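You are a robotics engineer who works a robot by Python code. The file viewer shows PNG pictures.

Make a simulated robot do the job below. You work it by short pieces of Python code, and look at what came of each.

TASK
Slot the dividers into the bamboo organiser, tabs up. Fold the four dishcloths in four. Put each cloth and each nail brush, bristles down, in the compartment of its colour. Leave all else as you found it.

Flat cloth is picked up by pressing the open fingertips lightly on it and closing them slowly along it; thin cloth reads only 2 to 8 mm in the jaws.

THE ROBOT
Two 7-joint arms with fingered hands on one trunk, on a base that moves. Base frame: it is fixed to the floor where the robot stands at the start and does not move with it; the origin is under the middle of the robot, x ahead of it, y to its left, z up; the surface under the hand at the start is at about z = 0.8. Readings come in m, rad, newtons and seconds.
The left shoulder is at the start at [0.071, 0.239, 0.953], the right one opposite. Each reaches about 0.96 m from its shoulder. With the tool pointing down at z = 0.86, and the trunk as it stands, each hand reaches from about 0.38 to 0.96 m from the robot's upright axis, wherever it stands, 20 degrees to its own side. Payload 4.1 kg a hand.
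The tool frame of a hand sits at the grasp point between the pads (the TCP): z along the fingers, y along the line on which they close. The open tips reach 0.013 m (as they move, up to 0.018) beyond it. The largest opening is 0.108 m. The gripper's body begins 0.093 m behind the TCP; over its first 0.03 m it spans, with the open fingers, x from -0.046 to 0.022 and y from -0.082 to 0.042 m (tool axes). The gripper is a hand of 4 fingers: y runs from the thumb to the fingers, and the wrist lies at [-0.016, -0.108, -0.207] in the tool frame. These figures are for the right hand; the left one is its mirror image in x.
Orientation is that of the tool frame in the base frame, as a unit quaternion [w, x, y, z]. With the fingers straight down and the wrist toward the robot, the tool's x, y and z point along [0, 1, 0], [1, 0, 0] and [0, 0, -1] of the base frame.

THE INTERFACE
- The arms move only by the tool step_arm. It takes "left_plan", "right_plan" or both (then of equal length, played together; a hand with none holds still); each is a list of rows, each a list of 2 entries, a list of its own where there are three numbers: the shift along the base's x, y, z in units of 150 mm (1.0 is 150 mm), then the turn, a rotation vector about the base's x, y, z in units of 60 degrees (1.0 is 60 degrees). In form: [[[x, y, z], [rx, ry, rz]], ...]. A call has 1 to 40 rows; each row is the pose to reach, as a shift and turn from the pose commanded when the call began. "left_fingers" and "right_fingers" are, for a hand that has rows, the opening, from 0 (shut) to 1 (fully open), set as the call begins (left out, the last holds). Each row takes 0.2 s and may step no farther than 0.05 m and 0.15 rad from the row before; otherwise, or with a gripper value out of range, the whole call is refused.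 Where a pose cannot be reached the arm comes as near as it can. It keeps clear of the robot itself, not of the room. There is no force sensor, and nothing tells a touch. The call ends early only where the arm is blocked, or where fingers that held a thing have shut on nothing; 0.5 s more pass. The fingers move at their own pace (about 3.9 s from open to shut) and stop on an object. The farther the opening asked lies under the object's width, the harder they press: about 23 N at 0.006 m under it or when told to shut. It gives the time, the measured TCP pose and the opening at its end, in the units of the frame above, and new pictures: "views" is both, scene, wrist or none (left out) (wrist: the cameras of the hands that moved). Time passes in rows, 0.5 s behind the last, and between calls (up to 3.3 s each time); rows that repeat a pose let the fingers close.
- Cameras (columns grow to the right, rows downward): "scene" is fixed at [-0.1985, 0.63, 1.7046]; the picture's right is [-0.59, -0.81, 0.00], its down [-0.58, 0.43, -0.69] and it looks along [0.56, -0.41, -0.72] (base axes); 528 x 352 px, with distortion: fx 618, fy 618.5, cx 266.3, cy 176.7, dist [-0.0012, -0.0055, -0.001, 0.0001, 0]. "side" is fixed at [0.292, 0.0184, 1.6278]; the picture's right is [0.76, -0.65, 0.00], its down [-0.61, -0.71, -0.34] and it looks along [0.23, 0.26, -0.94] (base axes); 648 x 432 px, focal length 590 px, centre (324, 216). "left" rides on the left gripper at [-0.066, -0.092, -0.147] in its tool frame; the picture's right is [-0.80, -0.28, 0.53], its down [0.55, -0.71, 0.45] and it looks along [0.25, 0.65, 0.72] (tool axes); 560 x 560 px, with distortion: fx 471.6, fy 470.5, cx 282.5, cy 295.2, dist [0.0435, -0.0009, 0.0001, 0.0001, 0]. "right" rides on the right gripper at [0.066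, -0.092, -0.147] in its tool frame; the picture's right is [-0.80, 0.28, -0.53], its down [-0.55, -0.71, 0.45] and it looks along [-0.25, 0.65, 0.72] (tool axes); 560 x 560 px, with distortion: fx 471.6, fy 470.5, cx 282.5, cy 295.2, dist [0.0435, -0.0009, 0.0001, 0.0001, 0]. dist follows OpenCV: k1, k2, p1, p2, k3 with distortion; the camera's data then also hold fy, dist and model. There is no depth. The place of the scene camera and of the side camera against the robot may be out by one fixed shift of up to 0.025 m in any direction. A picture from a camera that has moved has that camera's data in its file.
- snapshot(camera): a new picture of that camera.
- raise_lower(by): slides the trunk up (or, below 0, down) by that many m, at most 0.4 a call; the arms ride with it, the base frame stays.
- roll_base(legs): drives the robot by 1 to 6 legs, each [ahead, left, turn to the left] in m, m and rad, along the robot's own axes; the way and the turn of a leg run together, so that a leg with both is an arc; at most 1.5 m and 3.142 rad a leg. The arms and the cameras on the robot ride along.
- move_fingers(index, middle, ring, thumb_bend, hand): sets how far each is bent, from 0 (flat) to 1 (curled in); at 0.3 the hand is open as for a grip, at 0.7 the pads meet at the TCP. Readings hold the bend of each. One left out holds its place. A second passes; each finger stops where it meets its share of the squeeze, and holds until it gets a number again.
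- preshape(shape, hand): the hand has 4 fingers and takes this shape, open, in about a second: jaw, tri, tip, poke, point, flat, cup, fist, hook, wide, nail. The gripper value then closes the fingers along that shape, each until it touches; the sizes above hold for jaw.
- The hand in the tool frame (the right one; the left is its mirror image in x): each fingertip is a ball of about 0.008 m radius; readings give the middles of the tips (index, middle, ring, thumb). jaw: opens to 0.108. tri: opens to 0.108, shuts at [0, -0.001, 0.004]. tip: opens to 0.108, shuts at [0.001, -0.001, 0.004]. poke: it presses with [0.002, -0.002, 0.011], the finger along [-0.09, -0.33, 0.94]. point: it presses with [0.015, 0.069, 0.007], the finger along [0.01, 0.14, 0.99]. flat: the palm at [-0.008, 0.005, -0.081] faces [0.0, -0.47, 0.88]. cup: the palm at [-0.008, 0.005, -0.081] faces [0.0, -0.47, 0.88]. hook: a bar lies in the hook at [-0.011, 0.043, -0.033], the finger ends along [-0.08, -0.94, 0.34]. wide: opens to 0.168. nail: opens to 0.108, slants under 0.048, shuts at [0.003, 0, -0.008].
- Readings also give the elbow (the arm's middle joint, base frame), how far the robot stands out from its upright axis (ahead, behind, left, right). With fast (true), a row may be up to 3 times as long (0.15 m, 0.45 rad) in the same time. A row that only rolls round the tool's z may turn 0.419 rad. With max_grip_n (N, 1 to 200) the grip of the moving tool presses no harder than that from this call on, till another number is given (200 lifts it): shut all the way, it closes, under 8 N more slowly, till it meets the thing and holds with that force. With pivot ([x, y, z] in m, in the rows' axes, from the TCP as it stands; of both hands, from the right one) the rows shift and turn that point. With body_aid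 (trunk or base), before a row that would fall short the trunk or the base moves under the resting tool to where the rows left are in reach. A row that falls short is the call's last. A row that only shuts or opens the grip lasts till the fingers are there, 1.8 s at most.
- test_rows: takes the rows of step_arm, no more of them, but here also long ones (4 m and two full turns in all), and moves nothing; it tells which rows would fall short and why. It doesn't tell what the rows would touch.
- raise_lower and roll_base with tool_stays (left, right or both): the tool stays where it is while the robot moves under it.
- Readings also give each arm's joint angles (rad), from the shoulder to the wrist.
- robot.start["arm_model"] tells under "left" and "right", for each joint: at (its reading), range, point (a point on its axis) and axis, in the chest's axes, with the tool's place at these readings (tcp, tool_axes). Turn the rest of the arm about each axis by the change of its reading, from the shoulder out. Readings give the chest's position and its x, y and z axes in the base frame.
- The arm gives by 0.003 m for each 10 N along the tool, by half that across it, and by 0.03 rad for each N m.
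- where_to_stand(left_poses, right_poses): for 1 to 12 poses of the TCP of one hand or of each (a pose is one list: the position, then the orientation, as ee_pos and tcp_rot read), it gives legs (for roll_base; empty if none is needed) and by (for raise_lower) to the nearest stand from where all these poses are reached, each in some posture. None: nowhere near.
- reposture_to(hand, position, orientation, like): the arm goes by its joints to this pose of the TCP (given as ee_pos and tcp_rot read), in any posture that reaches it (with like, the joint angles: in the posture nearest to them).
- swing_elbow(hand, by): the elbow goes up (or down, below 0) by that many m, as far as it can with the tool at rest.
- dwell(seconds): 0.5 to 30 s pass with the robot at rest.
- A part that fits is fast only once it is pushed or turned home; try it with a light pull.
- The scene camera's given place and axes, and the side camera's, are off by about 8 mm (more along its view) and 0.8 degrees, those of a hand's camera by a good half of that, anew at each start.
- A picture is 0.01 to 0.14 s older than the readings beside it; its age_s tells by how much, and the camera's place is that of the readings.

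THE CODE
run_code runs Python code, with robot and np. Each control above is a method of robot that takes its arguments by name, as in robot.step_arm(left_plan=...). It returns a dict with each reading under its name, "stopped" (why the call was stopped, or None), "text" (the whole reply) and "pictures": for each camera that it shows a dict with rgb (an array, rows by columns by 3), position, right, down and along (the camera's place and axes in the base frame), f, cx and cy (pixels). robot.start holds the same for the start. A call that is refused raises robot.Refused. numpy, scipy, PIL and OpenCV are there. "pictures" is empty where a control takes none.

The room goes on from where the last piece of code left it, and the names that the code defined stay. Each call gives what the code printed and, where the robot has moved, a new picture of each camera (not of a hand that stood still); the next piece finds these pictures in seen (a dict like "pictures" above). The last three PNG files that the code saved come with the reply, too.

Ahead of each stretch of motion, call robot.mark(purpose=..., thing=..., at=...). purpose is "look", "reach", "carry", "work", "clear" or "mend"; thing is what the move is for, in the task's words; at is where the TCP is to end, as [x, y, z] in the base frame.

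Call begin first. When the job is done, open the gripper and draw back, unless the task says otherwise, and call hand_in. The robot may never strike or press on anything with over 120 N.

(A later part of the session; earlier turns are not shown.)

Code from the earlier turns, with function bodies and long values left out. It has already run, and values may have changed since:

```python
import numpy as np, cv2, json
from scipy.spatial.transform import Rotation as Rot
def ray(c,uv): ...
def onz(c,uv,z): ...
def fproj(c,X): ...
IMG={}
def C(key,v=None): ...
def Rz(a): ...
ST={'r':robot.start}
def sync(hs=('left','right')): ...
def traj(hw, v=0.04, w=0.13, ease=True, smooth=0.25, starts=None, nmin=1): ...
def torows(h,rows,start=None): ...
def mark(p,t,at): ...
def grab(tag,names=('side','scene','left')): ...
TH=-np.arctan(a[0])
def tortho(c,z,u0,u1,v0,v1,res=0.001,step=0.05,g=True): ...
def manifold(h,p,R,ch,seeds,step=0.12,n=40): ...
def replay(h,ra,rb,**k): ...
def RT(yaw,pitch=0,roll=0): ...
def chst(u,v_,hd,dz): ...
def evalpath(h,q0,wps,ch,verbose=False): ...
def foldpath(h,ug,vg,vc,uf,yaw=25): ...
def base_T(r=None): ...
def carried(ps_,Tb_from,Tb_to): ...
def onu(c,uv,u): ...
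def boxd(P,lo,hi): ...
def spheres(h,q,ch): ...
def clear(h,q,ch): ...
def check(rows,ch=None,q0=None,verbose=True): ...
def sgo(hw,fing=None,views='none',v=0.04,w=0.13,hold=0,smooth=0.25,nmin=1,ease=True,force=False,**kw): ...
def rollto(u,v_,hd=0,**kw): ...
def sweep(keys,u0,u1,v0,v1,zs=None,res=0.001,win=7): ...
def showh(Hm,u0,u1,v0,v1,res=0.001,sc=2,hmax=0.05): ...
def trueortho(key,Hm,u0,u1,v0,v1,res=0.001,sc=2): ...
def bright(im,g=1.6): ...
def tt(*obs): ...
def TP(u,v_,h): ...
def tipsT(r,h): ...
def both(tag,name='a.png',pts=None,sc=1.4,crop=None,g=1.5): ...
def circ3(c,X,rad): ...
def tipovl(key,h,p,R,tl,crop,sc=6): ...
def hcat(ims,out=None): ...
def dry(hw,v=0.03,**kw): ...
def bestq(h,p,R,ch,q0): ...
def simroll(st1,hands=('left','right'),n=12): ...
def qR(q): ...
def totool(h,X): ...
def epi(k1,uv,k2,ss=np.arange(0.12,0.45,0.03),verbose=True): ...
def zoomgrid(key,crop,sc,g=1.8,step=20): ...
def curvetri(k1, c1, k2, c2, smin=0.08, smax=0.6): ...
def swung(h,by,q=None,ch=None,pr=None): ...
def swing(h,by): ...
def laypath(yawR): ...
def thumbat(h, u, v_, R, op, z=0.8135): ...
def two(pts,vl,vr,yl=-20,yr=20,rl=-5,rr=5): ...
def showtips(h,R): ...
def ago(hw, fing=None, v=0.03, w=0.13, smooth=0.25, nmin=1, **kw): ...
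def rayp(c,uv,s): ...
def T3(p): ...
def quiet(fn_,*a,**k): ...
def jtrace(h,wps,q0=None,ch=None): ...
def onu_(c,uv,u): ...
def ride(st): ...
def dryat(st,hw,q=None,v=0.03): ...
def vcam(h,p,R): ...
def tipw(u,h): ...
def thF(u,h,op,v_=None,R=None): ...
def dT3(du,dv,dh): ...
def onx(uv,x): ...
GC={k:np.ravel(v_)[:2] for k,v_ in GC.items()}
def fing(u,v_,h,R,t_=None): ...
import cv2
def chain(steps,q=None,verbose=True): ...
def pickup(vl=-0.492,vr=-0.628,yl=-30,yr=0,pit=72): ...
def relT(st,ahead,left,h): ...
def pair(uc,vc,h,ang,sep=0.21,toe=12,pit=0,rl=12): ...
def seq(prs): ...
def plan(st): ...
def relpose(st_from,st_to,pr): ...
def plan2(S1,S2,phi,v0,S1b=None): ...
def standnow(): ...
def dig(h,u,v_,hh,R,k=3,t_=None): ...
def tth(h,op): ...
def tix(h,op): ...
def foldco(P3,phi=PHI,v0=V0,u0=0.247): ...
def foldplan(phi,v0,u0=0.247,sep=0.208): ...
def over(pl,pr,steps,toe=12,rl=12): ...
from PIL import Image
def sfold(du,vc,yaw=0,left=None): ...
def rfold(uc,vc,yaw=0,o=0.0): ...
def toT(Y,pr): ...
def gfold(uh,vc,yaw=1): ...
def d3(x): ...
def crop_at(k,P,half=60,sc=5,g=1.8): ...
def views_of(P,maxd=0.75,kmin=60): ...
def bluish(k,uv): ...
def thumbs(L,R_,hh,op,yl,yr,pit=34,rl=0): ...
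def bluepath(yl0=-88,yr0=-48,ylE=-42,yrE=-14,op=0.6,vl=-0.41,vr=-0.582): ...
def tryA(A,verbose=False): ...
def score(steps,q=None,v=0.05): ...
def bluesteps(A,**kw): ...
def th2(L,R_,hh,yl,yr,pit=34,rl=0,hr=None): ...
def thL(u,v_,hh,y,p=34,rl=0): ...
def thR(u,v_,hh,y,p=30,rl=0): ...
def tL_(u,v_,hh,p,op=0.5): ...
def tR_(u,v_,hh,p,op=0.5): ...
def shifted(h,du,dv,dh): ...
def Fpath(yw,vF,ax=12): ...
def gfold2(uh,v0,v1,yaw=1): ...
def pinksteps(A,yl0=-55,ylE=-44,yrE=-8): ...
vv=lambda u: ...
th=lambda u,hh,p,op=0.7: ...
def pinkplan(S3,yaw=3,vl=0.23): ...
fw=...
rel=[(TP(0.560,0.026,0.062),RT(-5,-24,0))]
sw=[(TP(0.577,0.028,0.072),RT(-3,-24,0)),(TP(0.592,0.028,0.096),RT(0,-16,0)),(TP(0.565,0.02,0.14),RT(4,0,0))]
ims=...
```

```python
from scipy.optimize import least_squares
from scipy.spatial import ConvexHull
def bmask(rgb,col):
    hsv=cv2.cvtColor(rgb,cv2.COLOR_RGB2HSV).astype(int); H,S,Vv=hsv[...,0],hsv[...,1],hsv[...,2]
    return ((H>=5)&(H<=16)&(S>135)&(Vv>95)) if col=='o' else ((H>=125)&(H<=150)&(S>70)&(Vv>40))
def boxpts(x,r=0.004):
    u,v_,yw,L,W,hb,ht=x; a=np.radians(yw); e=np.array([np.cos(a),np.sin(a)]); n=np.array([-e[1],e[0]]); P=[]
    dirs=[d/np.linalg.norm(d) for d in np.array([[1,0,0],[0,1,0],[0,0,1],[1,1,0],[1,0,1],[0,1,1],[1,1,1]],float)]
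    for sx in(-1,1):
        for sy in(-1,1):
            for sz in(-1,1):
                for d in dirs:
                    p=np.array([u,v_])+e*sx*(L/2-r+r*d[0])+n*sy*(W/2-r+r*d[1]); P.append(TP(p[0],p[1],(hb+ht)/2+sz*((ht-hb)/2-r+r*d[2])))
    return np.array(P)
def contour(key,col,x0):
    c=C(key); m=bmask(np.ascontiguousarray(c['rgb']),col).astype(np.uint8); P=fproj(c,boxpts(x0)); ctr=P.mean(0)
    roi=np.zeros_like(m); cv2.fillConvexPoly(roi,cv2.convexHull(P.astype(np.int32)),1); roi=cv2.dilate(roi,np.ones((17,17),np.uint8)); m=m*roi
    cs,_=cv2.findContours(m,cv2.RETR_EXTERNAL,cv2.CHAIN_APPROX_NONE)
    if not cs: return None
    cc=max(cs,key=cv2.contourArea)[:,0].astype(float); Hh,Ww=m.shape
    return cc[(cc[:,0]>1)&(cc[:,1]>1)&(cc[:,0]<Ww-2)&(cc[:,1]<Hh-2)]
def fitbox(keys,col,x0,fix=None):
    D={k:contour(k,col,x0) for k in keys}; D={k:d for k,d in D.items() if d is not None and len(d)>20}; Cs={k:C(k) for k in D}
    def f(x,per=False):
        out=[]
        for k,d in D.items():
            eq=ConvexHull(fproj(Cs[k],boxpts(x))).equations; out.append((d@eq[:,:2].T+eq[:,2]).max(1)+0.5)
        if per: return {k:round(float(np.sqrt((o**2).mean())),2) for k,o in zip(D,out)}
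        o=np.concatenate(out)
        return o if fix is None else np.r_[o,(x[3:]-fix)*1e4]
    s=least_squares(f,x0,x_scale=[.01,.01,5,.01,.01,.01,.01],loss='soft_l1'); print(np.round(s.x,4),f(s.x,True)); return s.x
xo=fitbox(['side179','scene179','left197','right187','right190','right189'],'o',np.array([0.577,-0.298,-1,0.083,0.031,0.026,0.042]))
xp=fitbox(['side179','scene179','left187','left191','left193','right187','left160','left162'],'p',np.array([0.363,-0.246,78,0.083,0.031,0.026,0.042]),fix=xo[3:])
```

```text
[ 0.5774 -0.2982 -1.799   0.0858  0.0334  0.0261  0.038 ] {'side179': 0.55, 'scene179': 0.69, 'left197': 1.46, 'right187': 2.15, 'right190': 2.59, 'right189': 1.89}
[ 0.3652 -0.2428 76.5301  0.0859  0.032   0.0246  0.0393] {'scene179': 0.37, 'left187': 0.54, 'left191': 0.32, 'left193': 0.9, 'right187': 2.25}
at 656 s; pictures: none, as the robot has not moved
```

```python
now=standnow(); print(now,GC)
def brushplan(yo_place=88,yp_place=0,po=0):
    O=(0.5774,-0.298); Pp=(0.365,-0.243); yo=88.2; yp=-13.5
    R1=[(TP(0.572,-0.17,0.15),RT(55,po,0)),(TP(*O,0.095),RT(yo,po,0))]
    L1=[(TP(0.47,0.40,0.20),RT(-55,6,0)),(TP(0.33,0.50,0.20),RT(-20,10,0))]
    R2=[(TP(*O,0.036),RT(yo,po,0))]
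    R3=[(TP(O[0],O[1],0.09),RT(yo,po,0)),(TP(0.52,-0.17,0.15),RT(yo+(yo_place-yo)*0.3,po,0)),(TP(0.40,0.15,0.15),RT(yo_place,po,0)),(TP(0.384,0.188,0.10),RT(yo_place,po,0)),(TP(0.384,0.188,0.033),RT(yo_place,po,0))]
    R4=[(TP(0.384,0.188,0.12),RT(yo_place,po,0)),(TP(0.375,-0.08,0.14),RT(yp+(yo_place-yp)*0.3,0,0)),(TP(*Pp,0.095),RT(yp,0,0)),(TP(*Pp,0.036),RT(yp,0,0))]
    R5=[(TP(*Pp,0.10),RT(yp,0,0)),(TP(0.372,-0.12,0.14),RT((yp+yp_place)/2,0,0)),(TP(0.382,0.028,0.11),RT(yp_place,0,0)),(TP(0.382,0.028,0.033),RT(yp_place,0,0))]
    return R1,L1,R2,R3,R4,R5
for yop in (90,0):
    R1,L1,R2,R3,R4,R5=brushplan(yop)
    print('place yaw',yop)
    ok,q=chain([(now,{'right':R1,'left':L1}),(now,{'right':R2}),(now,{'right':R3}),(now,{'right':R4}),(now,{'right':R5})])
```

```text
(-0.11873267510562242, 0.006421982736095646, -3.125714044070394, 0.30599999999999994) {'yellow': array([0.7042, 0.1834]), 'blue': array([0.7019, 0.0234]), 'green': array([0.5443, 0.1857]), 'pink': array([0.542 , 0.0257]), 'orange': array([0.3843, 0.188 ]), 'purple': array([0.382, 0.028])}
place yaw 90
(-0.11873267510562242, 0.006421982736095646, -3.125714044070394, 0.30599999999999994) right err 0.0153 jm 0.0 {'shelf': 0.098, 'rack': 0.094} qend [ 1.52  0.74 -2.52  0.92  0.31  1.03  0.98] elb [ 0.3  -0.4   1.28]
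     left err 0.0 jm 0.21 {} qend [-0.25  2.26 -0.6   2.3   2.02  0.33 -0.21] elb [0.03 0.55 1.48]
     arm-arm 0.131 NOT OK
(-0.11873267510562242, 0.006421982736095646, -3.125714044070394, 0.30599999999999994) right err 0.0 jm 0.08 {'table': 0.085, 'rack': 0.035} qend [ 1.36  0.68 -2.43  0.75  0.26  1.05  0.98] elb [ 0.3  -0.4   1.22]
     arm-arm 0.344 OK
(-0.11873267510562242, 0.006421982736095646, -3.125714044070394, 0.30599999999999994) right err 0.0 jm 0.16 {'table': 0.082, 'org': 0.002, 'rack': 0.044} qend [ 1.61  0.15 -2.19  1.4  -0.02  0.11  1.67] elb [ 0.34 -0.17  1.26]
     arm-arm 0.272 NOT OK
(-0.11873267510562242, 0.006421982736095646, -3.125714044070394, 0.30599999999999994) right err 0.0 jm 0.13 {'table': 0.085, 'org': 0.012, 'rack': 0.035} qend [ 1.37  1.   -2.28  2.26  0.13 -1.2   2.4 ] elb [ 0.24 -0.49  1.26]
     arm-arm 0.268 OK
(-0.11873267510562242, 0.006421982736095646, -3.125714044070394, 0.30599999999999994) right err 0.0 jm 0.09 {'table': 0.082, 'org': 0.002, 'rack': 0.044} qend [ 1.39  0.39 -2.01  2.03  0.47 -1.36  2.27] elb [ 0.33 -0.28  1.2 ]
     arm-arm 0.296 NOT OK
place yaw 0
(-0.11873267510562242, 0.006421982736095646, -3.125714044070394, 0.30599999999999994) right err 0.0153 jm 0.0 {'shelf': 0.098, 'rack': 0.094} qend [ 1.52  0.74 -2.52  0.92  0.31  1.03  0.98] elb [ 0.3  -0.4   1.28]
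     left err 0.0 jm 0.21 {} qend [-0.25  2.26 -0.6   2.3   2.02  0.33 -0.21] elb [0.03 0.55 1.48]
     arm-arm 0.131 NOT OK
(-0.11873267510562242, 0.006421982736095646, -3.125714044070394, 0.30599999999999994) right err 0.0 jm 0.08 {'table': 0.085, 'rack': 0.035} qend [ 1.36  0.68 -2.43  0.75  0.26  1.05  0.98] elb [ 0.3  -0.4   1.22]
     arm-arm 0.344 OK
(-0.11873267510562242, 0.006421982736095646, -3.125714044070394, 0.30599999999999994) right err 0.0 jm 0.16 {'table': 0.082, 'org': 0.002, 'rack': 0.044} qend [ 1.68 -0.06 -2.08  1.68  0.83 -1.16  2.42] elb [ 0.32 -0.09  1.26]
     arm-arm 0.205 NOT OK
(-0.11873267510562242, 0.006421982736095646, -3.125714044070394, 0.30599999999999994) right err 0.0 jm 0.11 {'table': 0.085, 'org': 0.012, 'rack': 0.035} qend [ 1.34  1.01 -2.25  2.26  0.13 -1.2   2.37] elb [ 0.24 -0.49  1.26]
     arm-arm 0.202 OK
(-0.11873267510562242, 0.006421982736095646, -3.125714044070394, 0.30599999999999994) right err 0.0 jm 0.09 {'table': 0.082, 'org': 0.002, 'rack': 0.044} qend [ 1.38  0.4  -1.99  2.03  0.46 -1.37  2.26] elb [ 0.33 -0.28  1.2 ]
     arm-arm 0.296 NOT OK
at 656 s; pictures: none, as the robot has not moved
```

```python
for rl in (-15,15): print(rl,np.round(Rz(-TH)@RT(88,0,rl)[:,2],2))
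O=(0.5774,-0.298); Pp=(0.365,-0.243); yo=88.2; yp=-13.5
L1=[(TP(0.47,0.38,0.20),RT(-70,6,0)),(TP(0.36,0.48,0.18),RT(-40,15,0))]
for rl in (-18,-12,12,18):
  for po in (0,-8):
    R1=[(TP(0.565,-0.17,0.15),RT(50,po/2,rl*0.7)),(TP(O[0]-0.01,O[1],0.095),RT(yo,po,rl))]
    w,q=score([(now,{'right':R1,'left':L1}),(now,{'right':[(TP(*O,0.036),RT(yo,po,rl))]})]); print(rl,po,w)
```

```text
-15 [ 0.26 -0.01 -0.97]
15 [-0.26  0.01 -0.97]
-18 0 {'err': 0.0, 'jm': 0.17, 'cl': 0.035, 'aa': 0.193, 'elb': 1.186}
-18 -8 {'err': 0.0, 'jm': 0.047, 'cl': 0.033, 'aa': 0.192, 'elb': 1.284}
-12 0 {'err': 0.0, 'jm': 0.112, 'cl': 0.036, 'aa': 0.195, 'elb': 1.095}
-12 -8 {'err': np.float64(0.025969881295973468), 'jm': np.float64(0.15203820125910594), 'cl': np.float64(0.12560931729681313), 'aa': 9, 'elb': np.float64(1.6804306475719162)}
12 0 {'err': np.float64(0.03639883844601377), 'jm': np.float64(0.1554632959213489), 'cl': np.float64(0.125609609982466), 'aa': 9, 'elb': np.float64(1.6803259116138671)}
12 -8 {'err': np.float64(0.06209555436663001), 'jm': np.float64(0.15868870212483754), 'cl': np.float64(0.12560990615336198), 'aa': 9, 'elb': np.float64(1.6802311466184803)}
18 0 {'err': np.float64(0.06626433051223643), 'jm': np.float64(0.1692353591538316), 'cl': np.float64(0.12561101795270965), 'aa': 9, 'elb': np.float64(1.6799362559908135)}
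18 -8 {'err': np.float64(0.061192683782094165), 'jm': np.float64(0.17468204579558755), 'cl': np.float64(0.1256116918248819), 'aa': 9, 'elb': np.float64(1.679786650597531)}
at 656 s; pictures: none, as the robot has not moved
```

```python
rl=-13
R1=[(TP(0.56,-0.17,0.15),RT(50,0,-10)),(TP(O[0]-0.014,O[1],0.095),RT(yo,0,rl))]
ok,q=dry({'right':R1,'left':L1})
if ok:
    mark('reach','orange nail brush',R1[-1][0])
    ST['r']=robot.preshape(shape='tri',hand='right')
    r=sgo({'right':R1,'left':L1},fing={'right':0.62,'left':1.0},v=0.04,w=0.13)
    grab('200',('right','left','scene','side'))
    print(ST['r']['right_fingertips'])
    hcat([tortho(C('right200'),0.838,0.50,0.66,-0.37,-0.23,res=0.0003,step=0.02),bright(C('right200')['rgb'],1.2)],'a.png')
```

```text
right err 0.0 jm 0.16 {'rack': 0.095} qend [ 1.56  0.94 -2.4   1.32  0.3   0.63  0.73] elb [ 0.27 -0.46  1.31]
left err 0.0 jm 0.06 {} qend [-0.99  1.81  0.53  1.97  2.67 -0.35 -1.22] elb [-0.02  0.61  1.36]
arm-arm 0.132 OK
right err 0.0 jm 0.16 {'rack': 0.095} qend [ 1.56  0.93 -2.4   1.32  0.3   0.63  0.72] elb [ 0.27 -0.46  1.32]
left err 0.0 jm 0.06 {} qend [-0.99  1.81  0.53  1.97  2.68 -0.35 -1.23] elb [-0.02  0.61  1.36]
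arm-arm 0.132 OK
right pos [ 0.6204 -0.1464  0.8939] err mm [-0.  -0.5 -0.1] rot err [ 0.001 -0.001 -0.002] w 0.0663 bend [0.45, 0.45, 0.95, 0.46] q [1.515, 0.965, -2.309, 1.297, 0.178, 0.632, 0.806] elbow [0.371, -0.386, 1.305]
left pos [0.227  0.5552 0.9788] err mm [ 0.  -0.2 -0.2] rot err [-0.     0.002 -0.   ] w 0.1057 bend [0.3, 0.93, 0.95, 0.31] q [-0.443, 1.201, 0.417, 2.114, 1.698, -0.881, -0.525] elbow [-0.247, 0.5599, 1.143]
t 660.7 stopped None
[[0.0097, 0.0411, 0.0036], [-0.0087, 0.0408, 0.0031], [-0.0266, -0.0073, -0.0589], [-0.0045, -0.0412, 0.0027]]
at 661 s; pictures: scene, right, left, side, a.png
```

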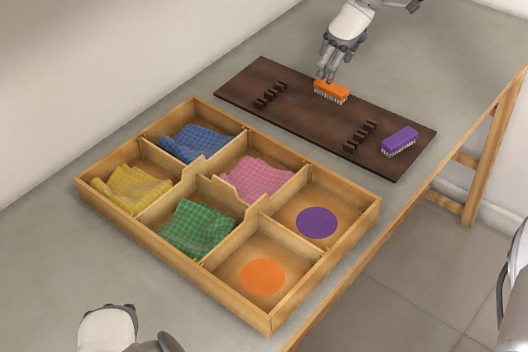

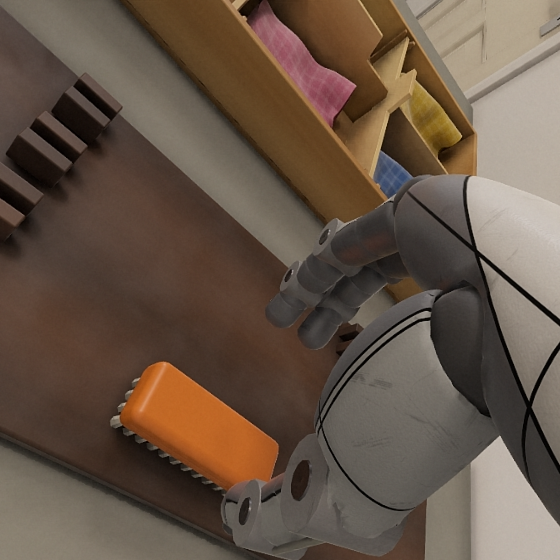

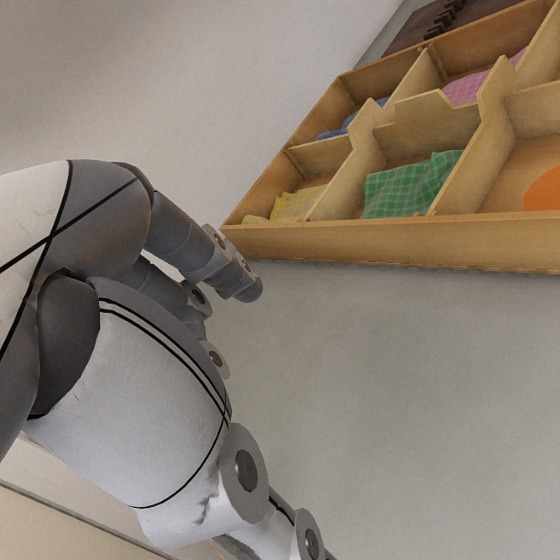

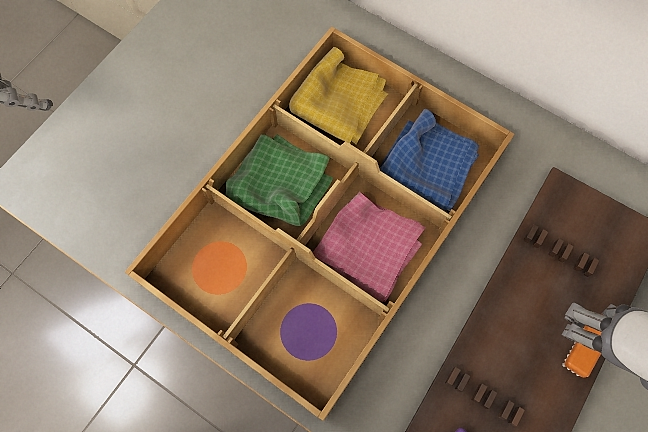

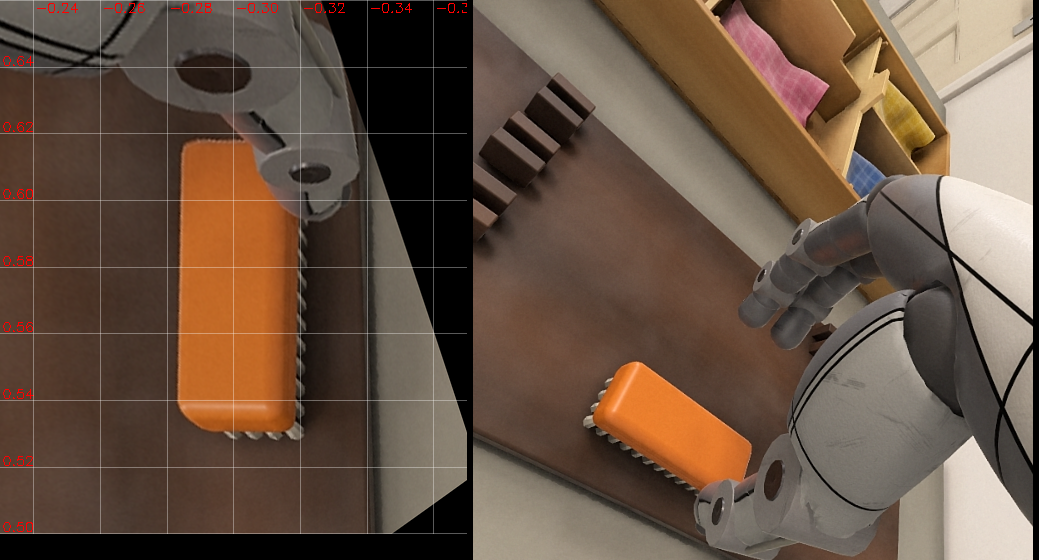

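```python
g=(TP(0.577,-0.2988,0.0355),RT(88.5,0,rl))
mark('reach','orange nail brush',g[0])
r=sgo({'right':[g]},fing={'right':0.5},v=0.018)
r=sgo({'right':[g]},fing={'right':0.0},nmin=1,max_grip_n=9)
print(ST['r']['right_fingertips'], np.round(tipsT(ST['r'],'right')-[0,0,0.799],3))
grab('201',('right',))
```

```text
right err 0.0 jm 0.26 {'table': 0.085, 'rack': 0.035} qend [ 1.36  0.86 -2.24  1.09  0.17  0.68  0.78] elb [ 0.28 -0.45  1.24]
arm-arm 0.343 OK
right pos [ 0.6338 -0.144   0.8347] err mm [ 0.  -0.8  0.2] rot err [-0.     0.003 -0.001] w 0.0542 bend [0.5, 0.5, 0.95, 0.49] q [1.367, 0.873, -2.229, 1.105, 0.155, 0.684, 0.791] elbow [0.378, -0.369, 1.244]
t 662.1 stopped None
right err 0.0 jm 0.34 {'table': 0.085, 'rack': 0.035} qend [ 1.36  0.86 -2.22  1.09  0.15  0.69  0.8 ] elb [ 0.27 -0.45  1.24]
arm-arm 0.344 OK
right pos [ 0.6338 -0.1439  0.8346] err mm [ 0.  -0.7  0.1] rot err [ 0.     0.001 -0.001] w 0.0285 bend [0.61, 0.61, 0.98, 0.57] q [1.367, 0.873, -2.229, 1.107, 0.155, 0.682, 0.791] elbow [0.378, -0.369, 1.244]
t 664.0 stopped None
[[0.0088, 0.0189, 0.0041], [-0.0087, 0.0192, 0.0041], [-0.0263, -0.0079, -0.0644], [-0.0004, -0.0239, 0.0029]] [[ 0.57  -0.28   0.03 ]
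 [ 0.587 -0.281  0.034]
 [ 0.588 -0.308  0.104]
 [ 0.577 -0.323  0.033]]
at 664 s; pictures: scene, right, side
```

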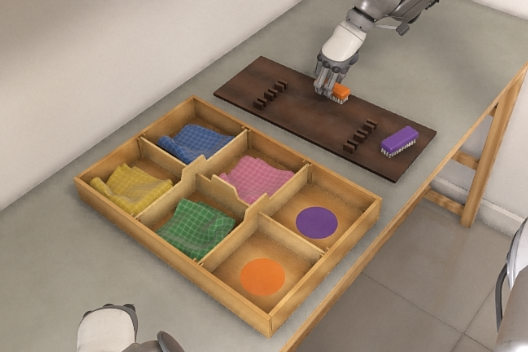

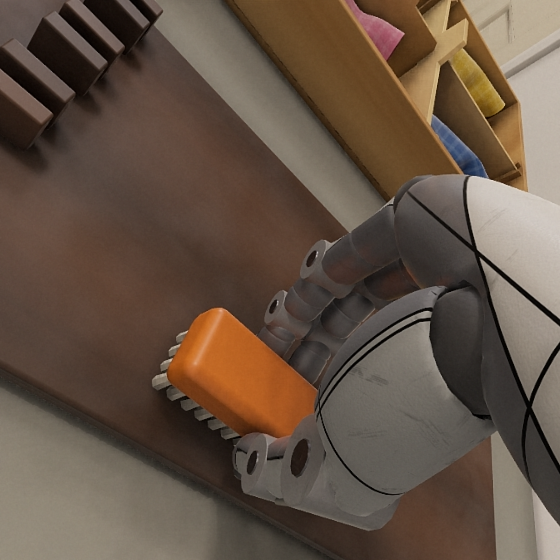

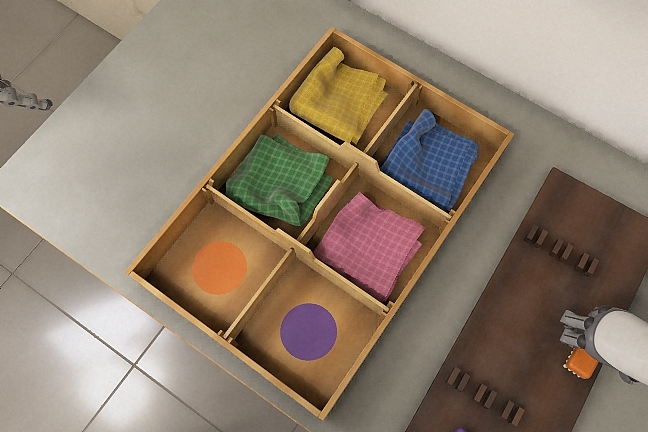

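```python
yq=88.0
R3=[(TP(0.572,-0.296,0.085),RT(88.5,0,rl),0.025),(TP(0.52,-0.17,0.145),RT(yq,0,rl)),(TP(0.405,0.13,0.145),RT(yq,0,rl)),(TP(0.384,0.19,0.115),RT(yq,0,rl)),(TP(0.384,0.191,0.06),RT(yq,0,rl),0.025)]
ok,q=dry({'right':R3})
print(robot.test_rows(right_plan=torows('right',traj({'right':R3},0.04)['right']))['text'][:120])
mark('carry','orange nail brush',TP(0.384,0.191,0.032))
r=sgo({'right':R3},v=0.04,force=True)
grab('202',('right','left','scene','side'))
hcat([bright(C('right201')['rgb'],1.2),bright(C('right202')['rgb'],1.2)],'a.png')
```

```text
right err 0.0 jm 0.32 {'table': 0.093, 'org': 0.03, 'rack': 0.043} qend [ 1.69  0.18 -2.17  1.65  0.14 -0.27  1.45] elb [ 0.34 -0.17  1.28]
arm-arm 0.24 OK
every row is in reach
right fingertips at the last pose, as now bent (base frame): [[0.311, 0.298, 0.853], [0.328, 0.302
right err 0.0 jm 0.32 {'table': 0.093, 'org': 0.03, 'rack': 0.043} qend [ 1.69  0.18 -2.16  1.65  0.15 -0.27  1.44] elb [ 0.34 -0.17  1.28]
arm-arm 0.24 OK
NOTE ['stopped in row 9 (right hand): the held thing left the tool; the commanded pose is now the measured one']
right pos [0.5111 0.0161 0.9448] err mm [ 187.9 -265.8   85.8] rot err [-0.003  0.003 -0.005] w 0.0097 bend [0.67, 0.68, 0.95, 0.65] q [1.709, 0.881, -2.257, 1.735, 0.035, 0.213, 1.143] elbow [0.379, -0.3361, 1.36]
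t 666.0 stopped stopped in row 9 (right hand): the held thing left the tool; the commanded pose is now the measured one
at 666 s; pictures: scene, right, side, a.png
```

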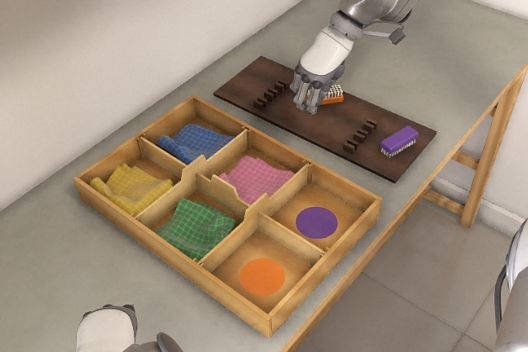

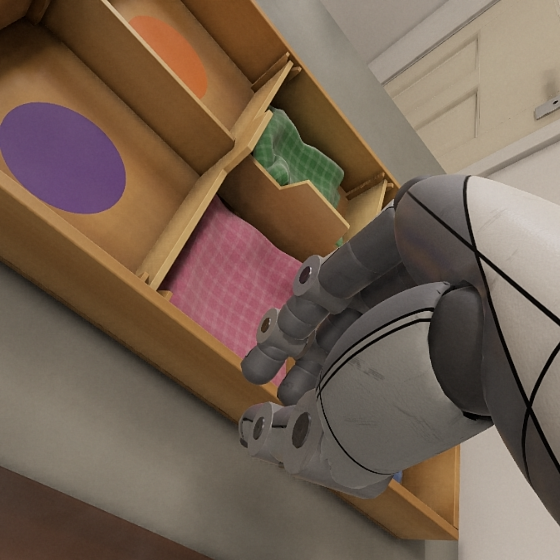

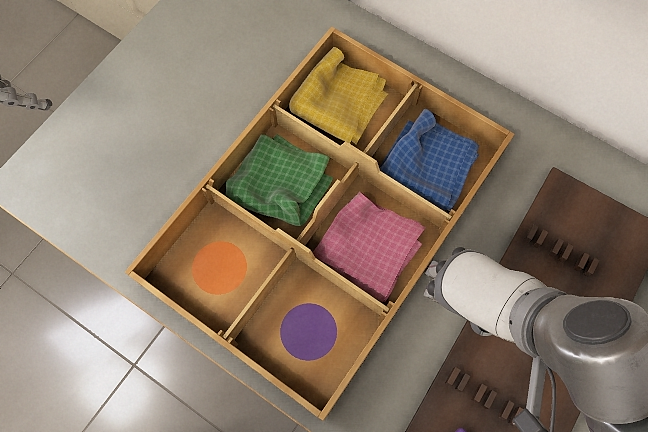

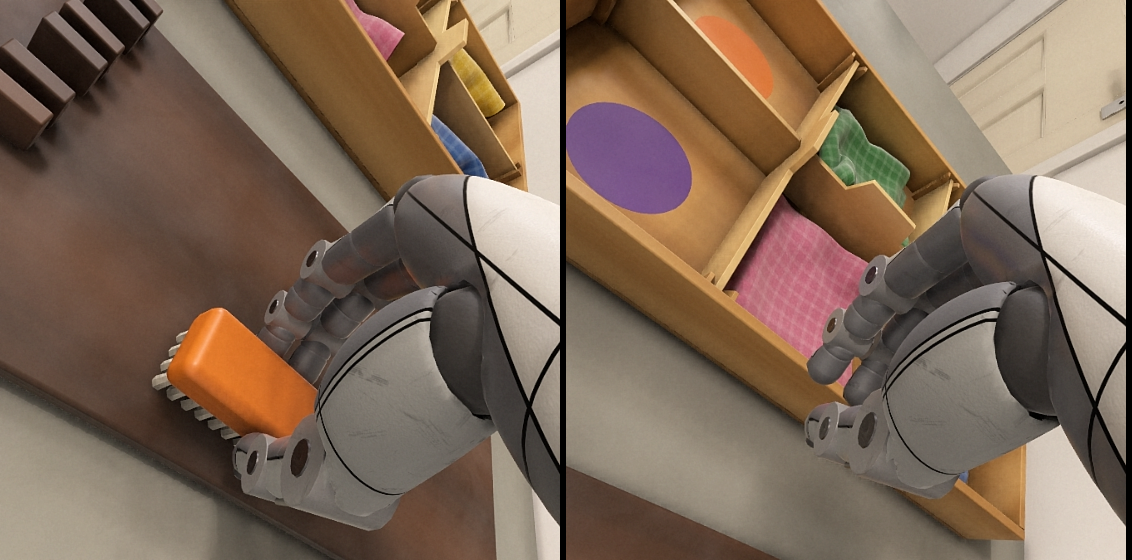

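```python
grab('203',('right','left','scene','side'))
hcat([zoomgrid('scene203',(290,60,370,125),9,1.1,step=10),zoomgrid('scene179',(290,60,370,125),9,1.1,step=10)],'a.png')
hcat([zoomgrid('right201',(140,280,360,500),4,1.3,step=20),zoomgrid('right200',(100,340,300,540),4,1.3,step=20)],'b.png')
print(ST['r']['text'])
```

```text
t: 666.0
left_ee_pos: [0.2267, 0.5564, 0.9786]
left_tcp_rot: [0.11, 0.839, 0.529, 0.068]
left_width: 0.1057
left_shape: tip
left_bend: [0.3, 0.93, 0.95, 0.31]
left_fingertips: [[-0.001, 0.0614, 0.0018], [0.0093, -0.0042, -0.0509], [0.0274, -0.0071, -0.0602], [0.0073, -0.0606, 0.0019]]
left_joint angles: [-0.445, 1.204, 0.424, 2.115, 1.702, -0.885, -0.522]
left_elbow: [-0.247, 0.561, 1.141]
right_ee_pos: [0.5111, 0.0161, 0.9448]
right_tcp_rot: [0.111, -0.107, 0.988, 0.011]
right_width: 0.0097
right_shape: tri
right_bend: [0.67, 0.68, 0.95, 0.65]
right_fingertips: [[0.0101, 0.0113, 0.0037], [-0.009, 0.0098, 0.0037], [-0.0266, -0.008, -0.0599], [0.0008, -0.0144, 0.0026]]
right_joint angles: [1.709, 0.881, -2.257, 1.735, 0.035, 0.213, 1.143]
right_elbow: [0.379, -0.3361, 1.36]
right joints allow a turn about the tool's z of: [2.793, -5.061]
trunk travel left (down, up): [-0.762, 0.178]
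robot x, y, heading: [-0.1164, -0.0238, 0.201]
stands out: [0.66, 0.29, 0.67, 0.48]
chest position: [-0.114, -0.0192, 1.2549]
chest axes: [[0.9799, 0.1993, -0.0031], [-0.1993, 0.9799, -0.0023], [0.0025, 0.0029, 1.0]]
stopped in row 9 (right hand): the held thing left the tool; the commanded pose is now the measured one
at 666 s; pictures: a.png, b.png
```

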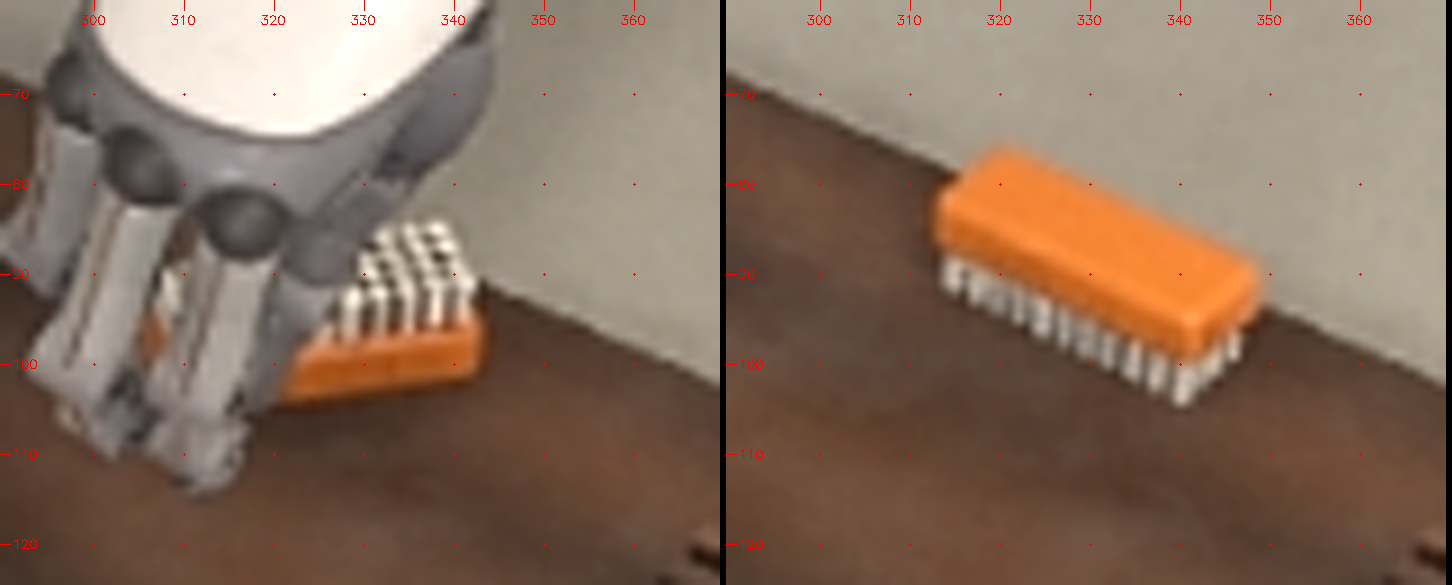

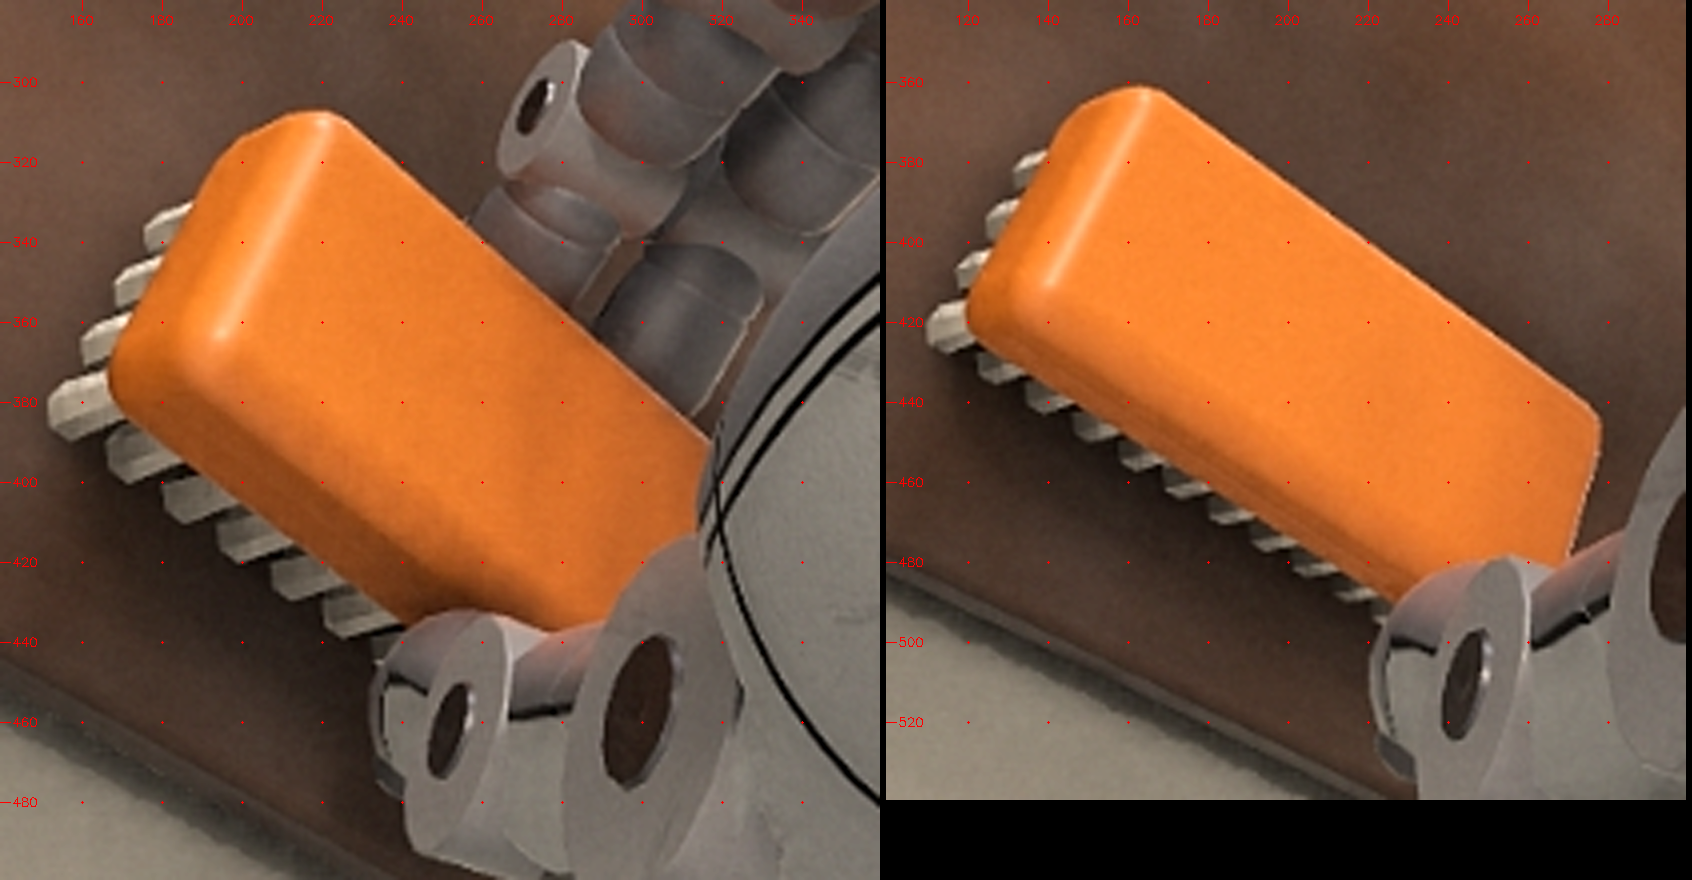

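```python
def boxpts2(x):
    u,v_,yw,L,W,hb,ht,r=x[:8]; ro=x[8] if len(x)>8 else 0; pi_=x[9] if len(x)>9 else 0
    Rm=Rot.from_euler('ZYX',[yw,pi_,ro],degrees=True).as_matrix(); P=[]
    dirs=[d/np.linalg.norm(d) for d in np.array([[1,0,0],[0,1,0],[0,0,1],[1,1,0],[1,0,1],[0,1,1],[1,1,1],[2,1,0],[1,2,0],[2,0,1],[1,0,2],[0,1,2],[0,2,1]],float)]
    S=np.array([[a,b,c] for a in(-1,1) for b in(-1,1) for c in(-1,1)])
    P=(S[:,None,:]*(np.array([L/2-r,W/2-r,(ht-hb)/2-r])+r*np.array(dirs))[None]).reshape(-1,3)@Rm.T+[u,v_,(hb+ht)/2]
    return P@Rz(TH).T+TP(0,0,0)
def fit2(keys,col,x0,free,excl={}):
    D={k:contour(k,col,x0[:7]) for k in keys}; Cs={k:C(k) for k in D}
    for k in D:
        d=D[k]; hull=ConvexHull(d).equations; d=d[(d@hull[:,:2].T+hull[:,2]).max(1)>-1.2]
        for (a,b,c_,e) in excl.get(k,[]): d=d[~((d[:,0]>a)&(d[:,1]>b)&(d[:,0]<c_)&(d[:,1]<e))]
        D[k]=d
    def f(y,per=False):
        x=np.array(x0,float); x[free]=y; out=[]
        for k,d in D.items():
            eq=ConvexHull(fproj(Cs[k],boxpts2(x))).equations; out.append((d@eq[:,:2].T+eq[:,2]).max(1)+0.5)
        if per: return x,{k:round(float(np.sqrt((o**2).mean())),2) for k,o in zip(D,out)}
        return np.concatenate(out)
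    sc=np.array([.01,.01,5,.01,.01,.01,.01,.01,5,5])
    s=least_squares(f,np.array(x0,float)[free],x_scale=sc[free],loss='soft_l1'); x,pp=f(s.x,True); print(np.round(x,4),pp); return x
ex={'right200':[(222,478,300,560)],'right201':[(236,432,340,520),(290,385,340,520)]}
xo2=fit2(['right200','side179','scene179','left197'],'o',[0.5775,-0.2985,-1.5,0.084,0.031,0.025,0.039,0.004,0,0],list(range(8)),ex)
x201=xo2.copy()
x201=fit2(['right201'],'o',x201,[0,1,2,8,9],ex)
im=np.ascontiguousarray(bright(C('right201')['rgb'],1.3)); sc=4; im=cv2.resize(im[280:520,140:380],None,fx=sc,fy=sc,interpolation=cv2.INTER_CUBIC)
def drawp(P,col,rad=2):
    for p in fproj(C('right201'),np.array(P)): cv2.circle(im,(int((p[0]-140+.5)*sc),int((p[1]-280+.5)*sc)),rad,col,1 if rad>3 else -1)
drawp(boxpts2(xo2),(0,255,0)); drawp(boxpts2(x201),(0,0,255))
drawp([TP(0.57,-0.28,0.03),TP(0.587,-0.281,0.034),TP(0.577,-0.323,0.033)],(255,255,0),int(0.008/0.18*471*sc))
Image.fromarray(im).save('a.png')
```

```text
[ 0.5775 -0.2983 -0.879   0.0859  0.0337  0.024   0.039   0.005   0.      0.    ] {'right200': 0.47, 'side179': 0.47, 'scene179': 0.49, 'left197': 1.27}
[ 0.5769 -0.3007 -1.1804  0.0859  0.0337  0.024   0.039   0.005   2.9689  0.6969] {'right201': 0.84}
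at 666 s; pictures: a.png
```

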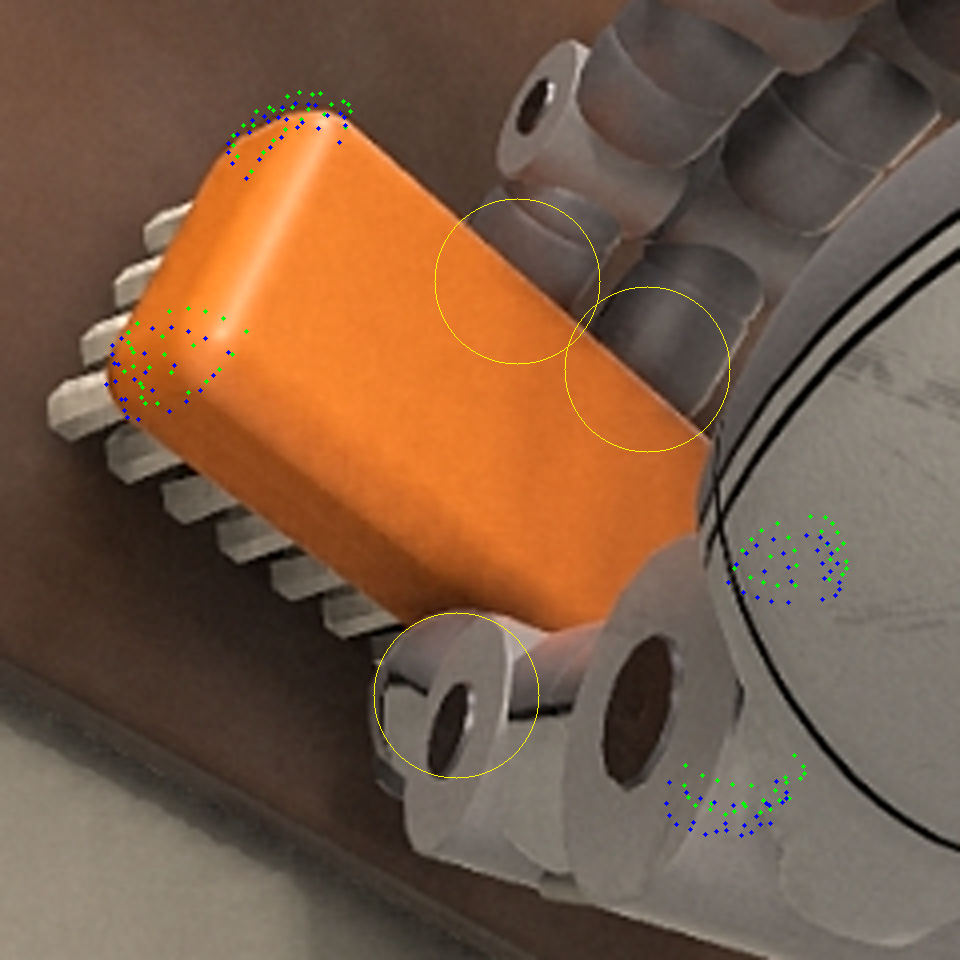

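```python
b200=np.array([(112,424),(125,433),(137,440),(148,447.5),(160,455),(171,461)],float)
b201=np.array([(155,387),(170,398),(184,408),(198,418),(211,427),(224,437)],float)
A=np.array([T3(x) for x in onz(C('right200'),b200,0.809)]); B=np.array([T3(x) for x in onz(C('right201'),b201,0.809)])
print(A);print(B)
e200=np.array([(111,421),(118,407),(125,394),(132,381)],float); e201=np.array([(153,383),(161,365),(169,351),(176,337)],float)
print(np.array([T3(x) for x in onz(C('right200'),e200,0.810)])); print(np.array([T3(x) for x in onz(C('right201'),e201,0.810)]))
print(T3(C('right200')['position']),T3(C('right201')['position']))
```

```text
[[ 0.54  -0.31   0.01 ]
 [ 0.548 -0.311  0.01 ]
 [ 0.555 -0.311  0.01 ]
 [ 0.562 -0.311  0.01 ]
 [ 0.57  -0.311  0.01 ]
 [ 0.577 -0.311  0.01 ]]
[[ 0.54  -0.313  0.01 ]
 [ 0.548 -0.313  0.01 ]
 [ 0.555 -0.313  0.01 ]
 [ 0.563 -0.313  0.01 ]
 [ 0.57  -0.313  0.01 ]
 [ 0.577 -0.314  0.01 ]]
[[ 0.539 -0.31   0.011]
 [ 0.538 -0.302  0.011]
 [ 0.538 -0.295  0.011]
 [ 0.538 -0.288  0.011]]
[[ 0.539 -0.312  0.011]
 [ 0.538 -0.304  0.011]
 [ 0.538 -0.297  0.011]
 [ 0.538 -0.29   0.011]]
[ 0.461 -0.386  0.229] [ 0.476 -0.388  0.17 ]
at 666 s; pictures: none, as the robot has not moved
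```

```python
def toolray(key,uv,x,h='right'):
    c=C(key); cam=np.array([0.066,-0.092,-0.147]); 
    # tool frame from the raw camera data
    n,raw=IMG[key]; A=np.array([[-0.80,0.28,-0.53],[-0.55,-0.71,0.45],[-0.25,0.65,0.72]]); U,_,Vt=np.linalg.svd(A); A=U@Vt
    B=np.array([raw['right'],raw['down'],raw['along']]); R=B.T@A; p=np.array(raw['position'])-R@cam
    o=R.T@(np.array(c['position'])-p); d=R.T@ray(c,np.array(uv,float)); return np.round(o+d*(x-o[0])/d[0],4)
for nm,uv,xs in [('idx DIP',(273,306),(0.017,0.02)),('idx PIP',(313,257),(0.018,0.021)),('th IP',(253,463),(0.008,0.012)),('th MCP',(299,458),(0.010,0.016))]:
    print(nm,[toolray('right201',uv,x) for x in xs])
# side view of the right hand at opening 0.2 from the left camera
hcat([zoomgrid('left199',(100,0,320,220),4,1.5),zoomgrid('left189',(330,0,560,230),4,1.5),zoomgrid('left187',(340,0,560,130),3,1.5)],'a.png')
```

```text
idx DIP [array([ 0.017 ,  0.0355, -0.0017]), array([ 0.02  ,  0.028 , -0.0108])]
idx PIP [array([ 0.018 ,  0.0464, -0.0284]), array([ 0.021 ,  0.038 , -0.0361])]
th IP [array([ 0.008 , -0.0347, -0.016 ]), array([ 0.012 , -0.0385, -0.0254])]
th MCP [array([ 0.01  , -0.0407, -0.0481]), array([ 0.016 , -0.046 , -0.0591])]
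at 666 s; pictures: a.png
```

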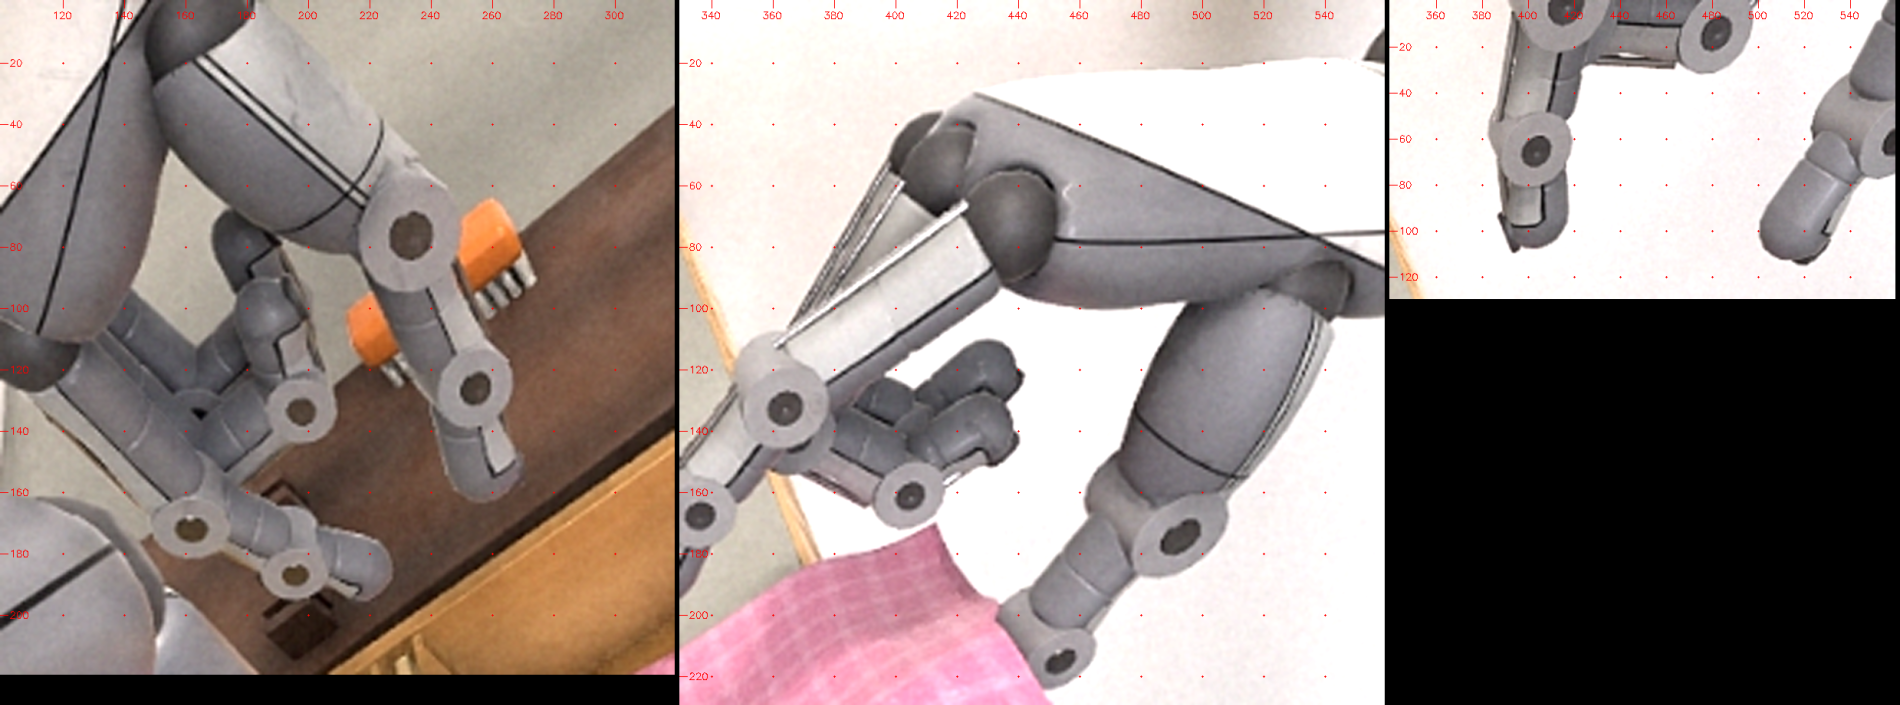

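```python
sync()
Pp=(0.365,-0.243); yp=-13.5
R4=[(TP(0.43,-0.19,0.135),RT(30,0,-5)),(TP(*Pp,0.085),RT(yp,0,0))]
ok,q=dry({'right':R4})
if ok:
    mark('reach','purple nail brush',R4[-1][0])
    r=sgo({'right':R4},fing={'right':0.55},v=0.035,w=0.14)
    grab('204',('right','left','scene','side'))
    hcat([tortho(C('right204'),0.838,0.30,0.44,-0.32,-0.17,res=0.0003,step=0.02),zoomgrid('side204',(520,300,640,410),6,1.2,step=10)],'a.png')
    xp2=fit2(['right204','scene204','left187','left191'],'p',[0.365,-0.243,76.5,0.086,0.033,0.024,0.039,0.005,0,0],[0,1,2,4,5,6])
```

```text
right err 0.0 jm 0.13 {'rack': 0.084} qend [ 1.3   1.13 -2.06  2.38  0.23 -1.28  2.2 ] elb [ 0.21 -0.52  1.26]
arm-arm 0.342 OK
right err 0.0 jm 0.13 {'rack': 0.084} qend [ 1.3   1.13 -2.07  2.38  0.23 -1.28  2.2 ] elb [ 0.21 -0.52  1.26]
arm-arm 0.342 OK
right pos [ 0.4146 -0.1434  0.8841] err mm [ 0.  -0.6  0.1] rot err [-0.003 -0.006 -0.   ] w 0.0566 bend [0.48, 0.48, 0.95, 0.49] q [1.36, 1.115, -2.138, 2.391, 0.22, -1.272, 2.248] elbow [0.34, -0.445, 1.275]
t 669.6 stopped None
[ 0.3648 -0.2429 76.5245  0.086   0.0333  0.026   0.0392  0.005   0.      0.    ] {'right204': 4.37, 'scene204': 0.65, 'left187': 1.01, 'left191': 0.41}
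at 670 s; pictures: scene, right, side, a.png
```

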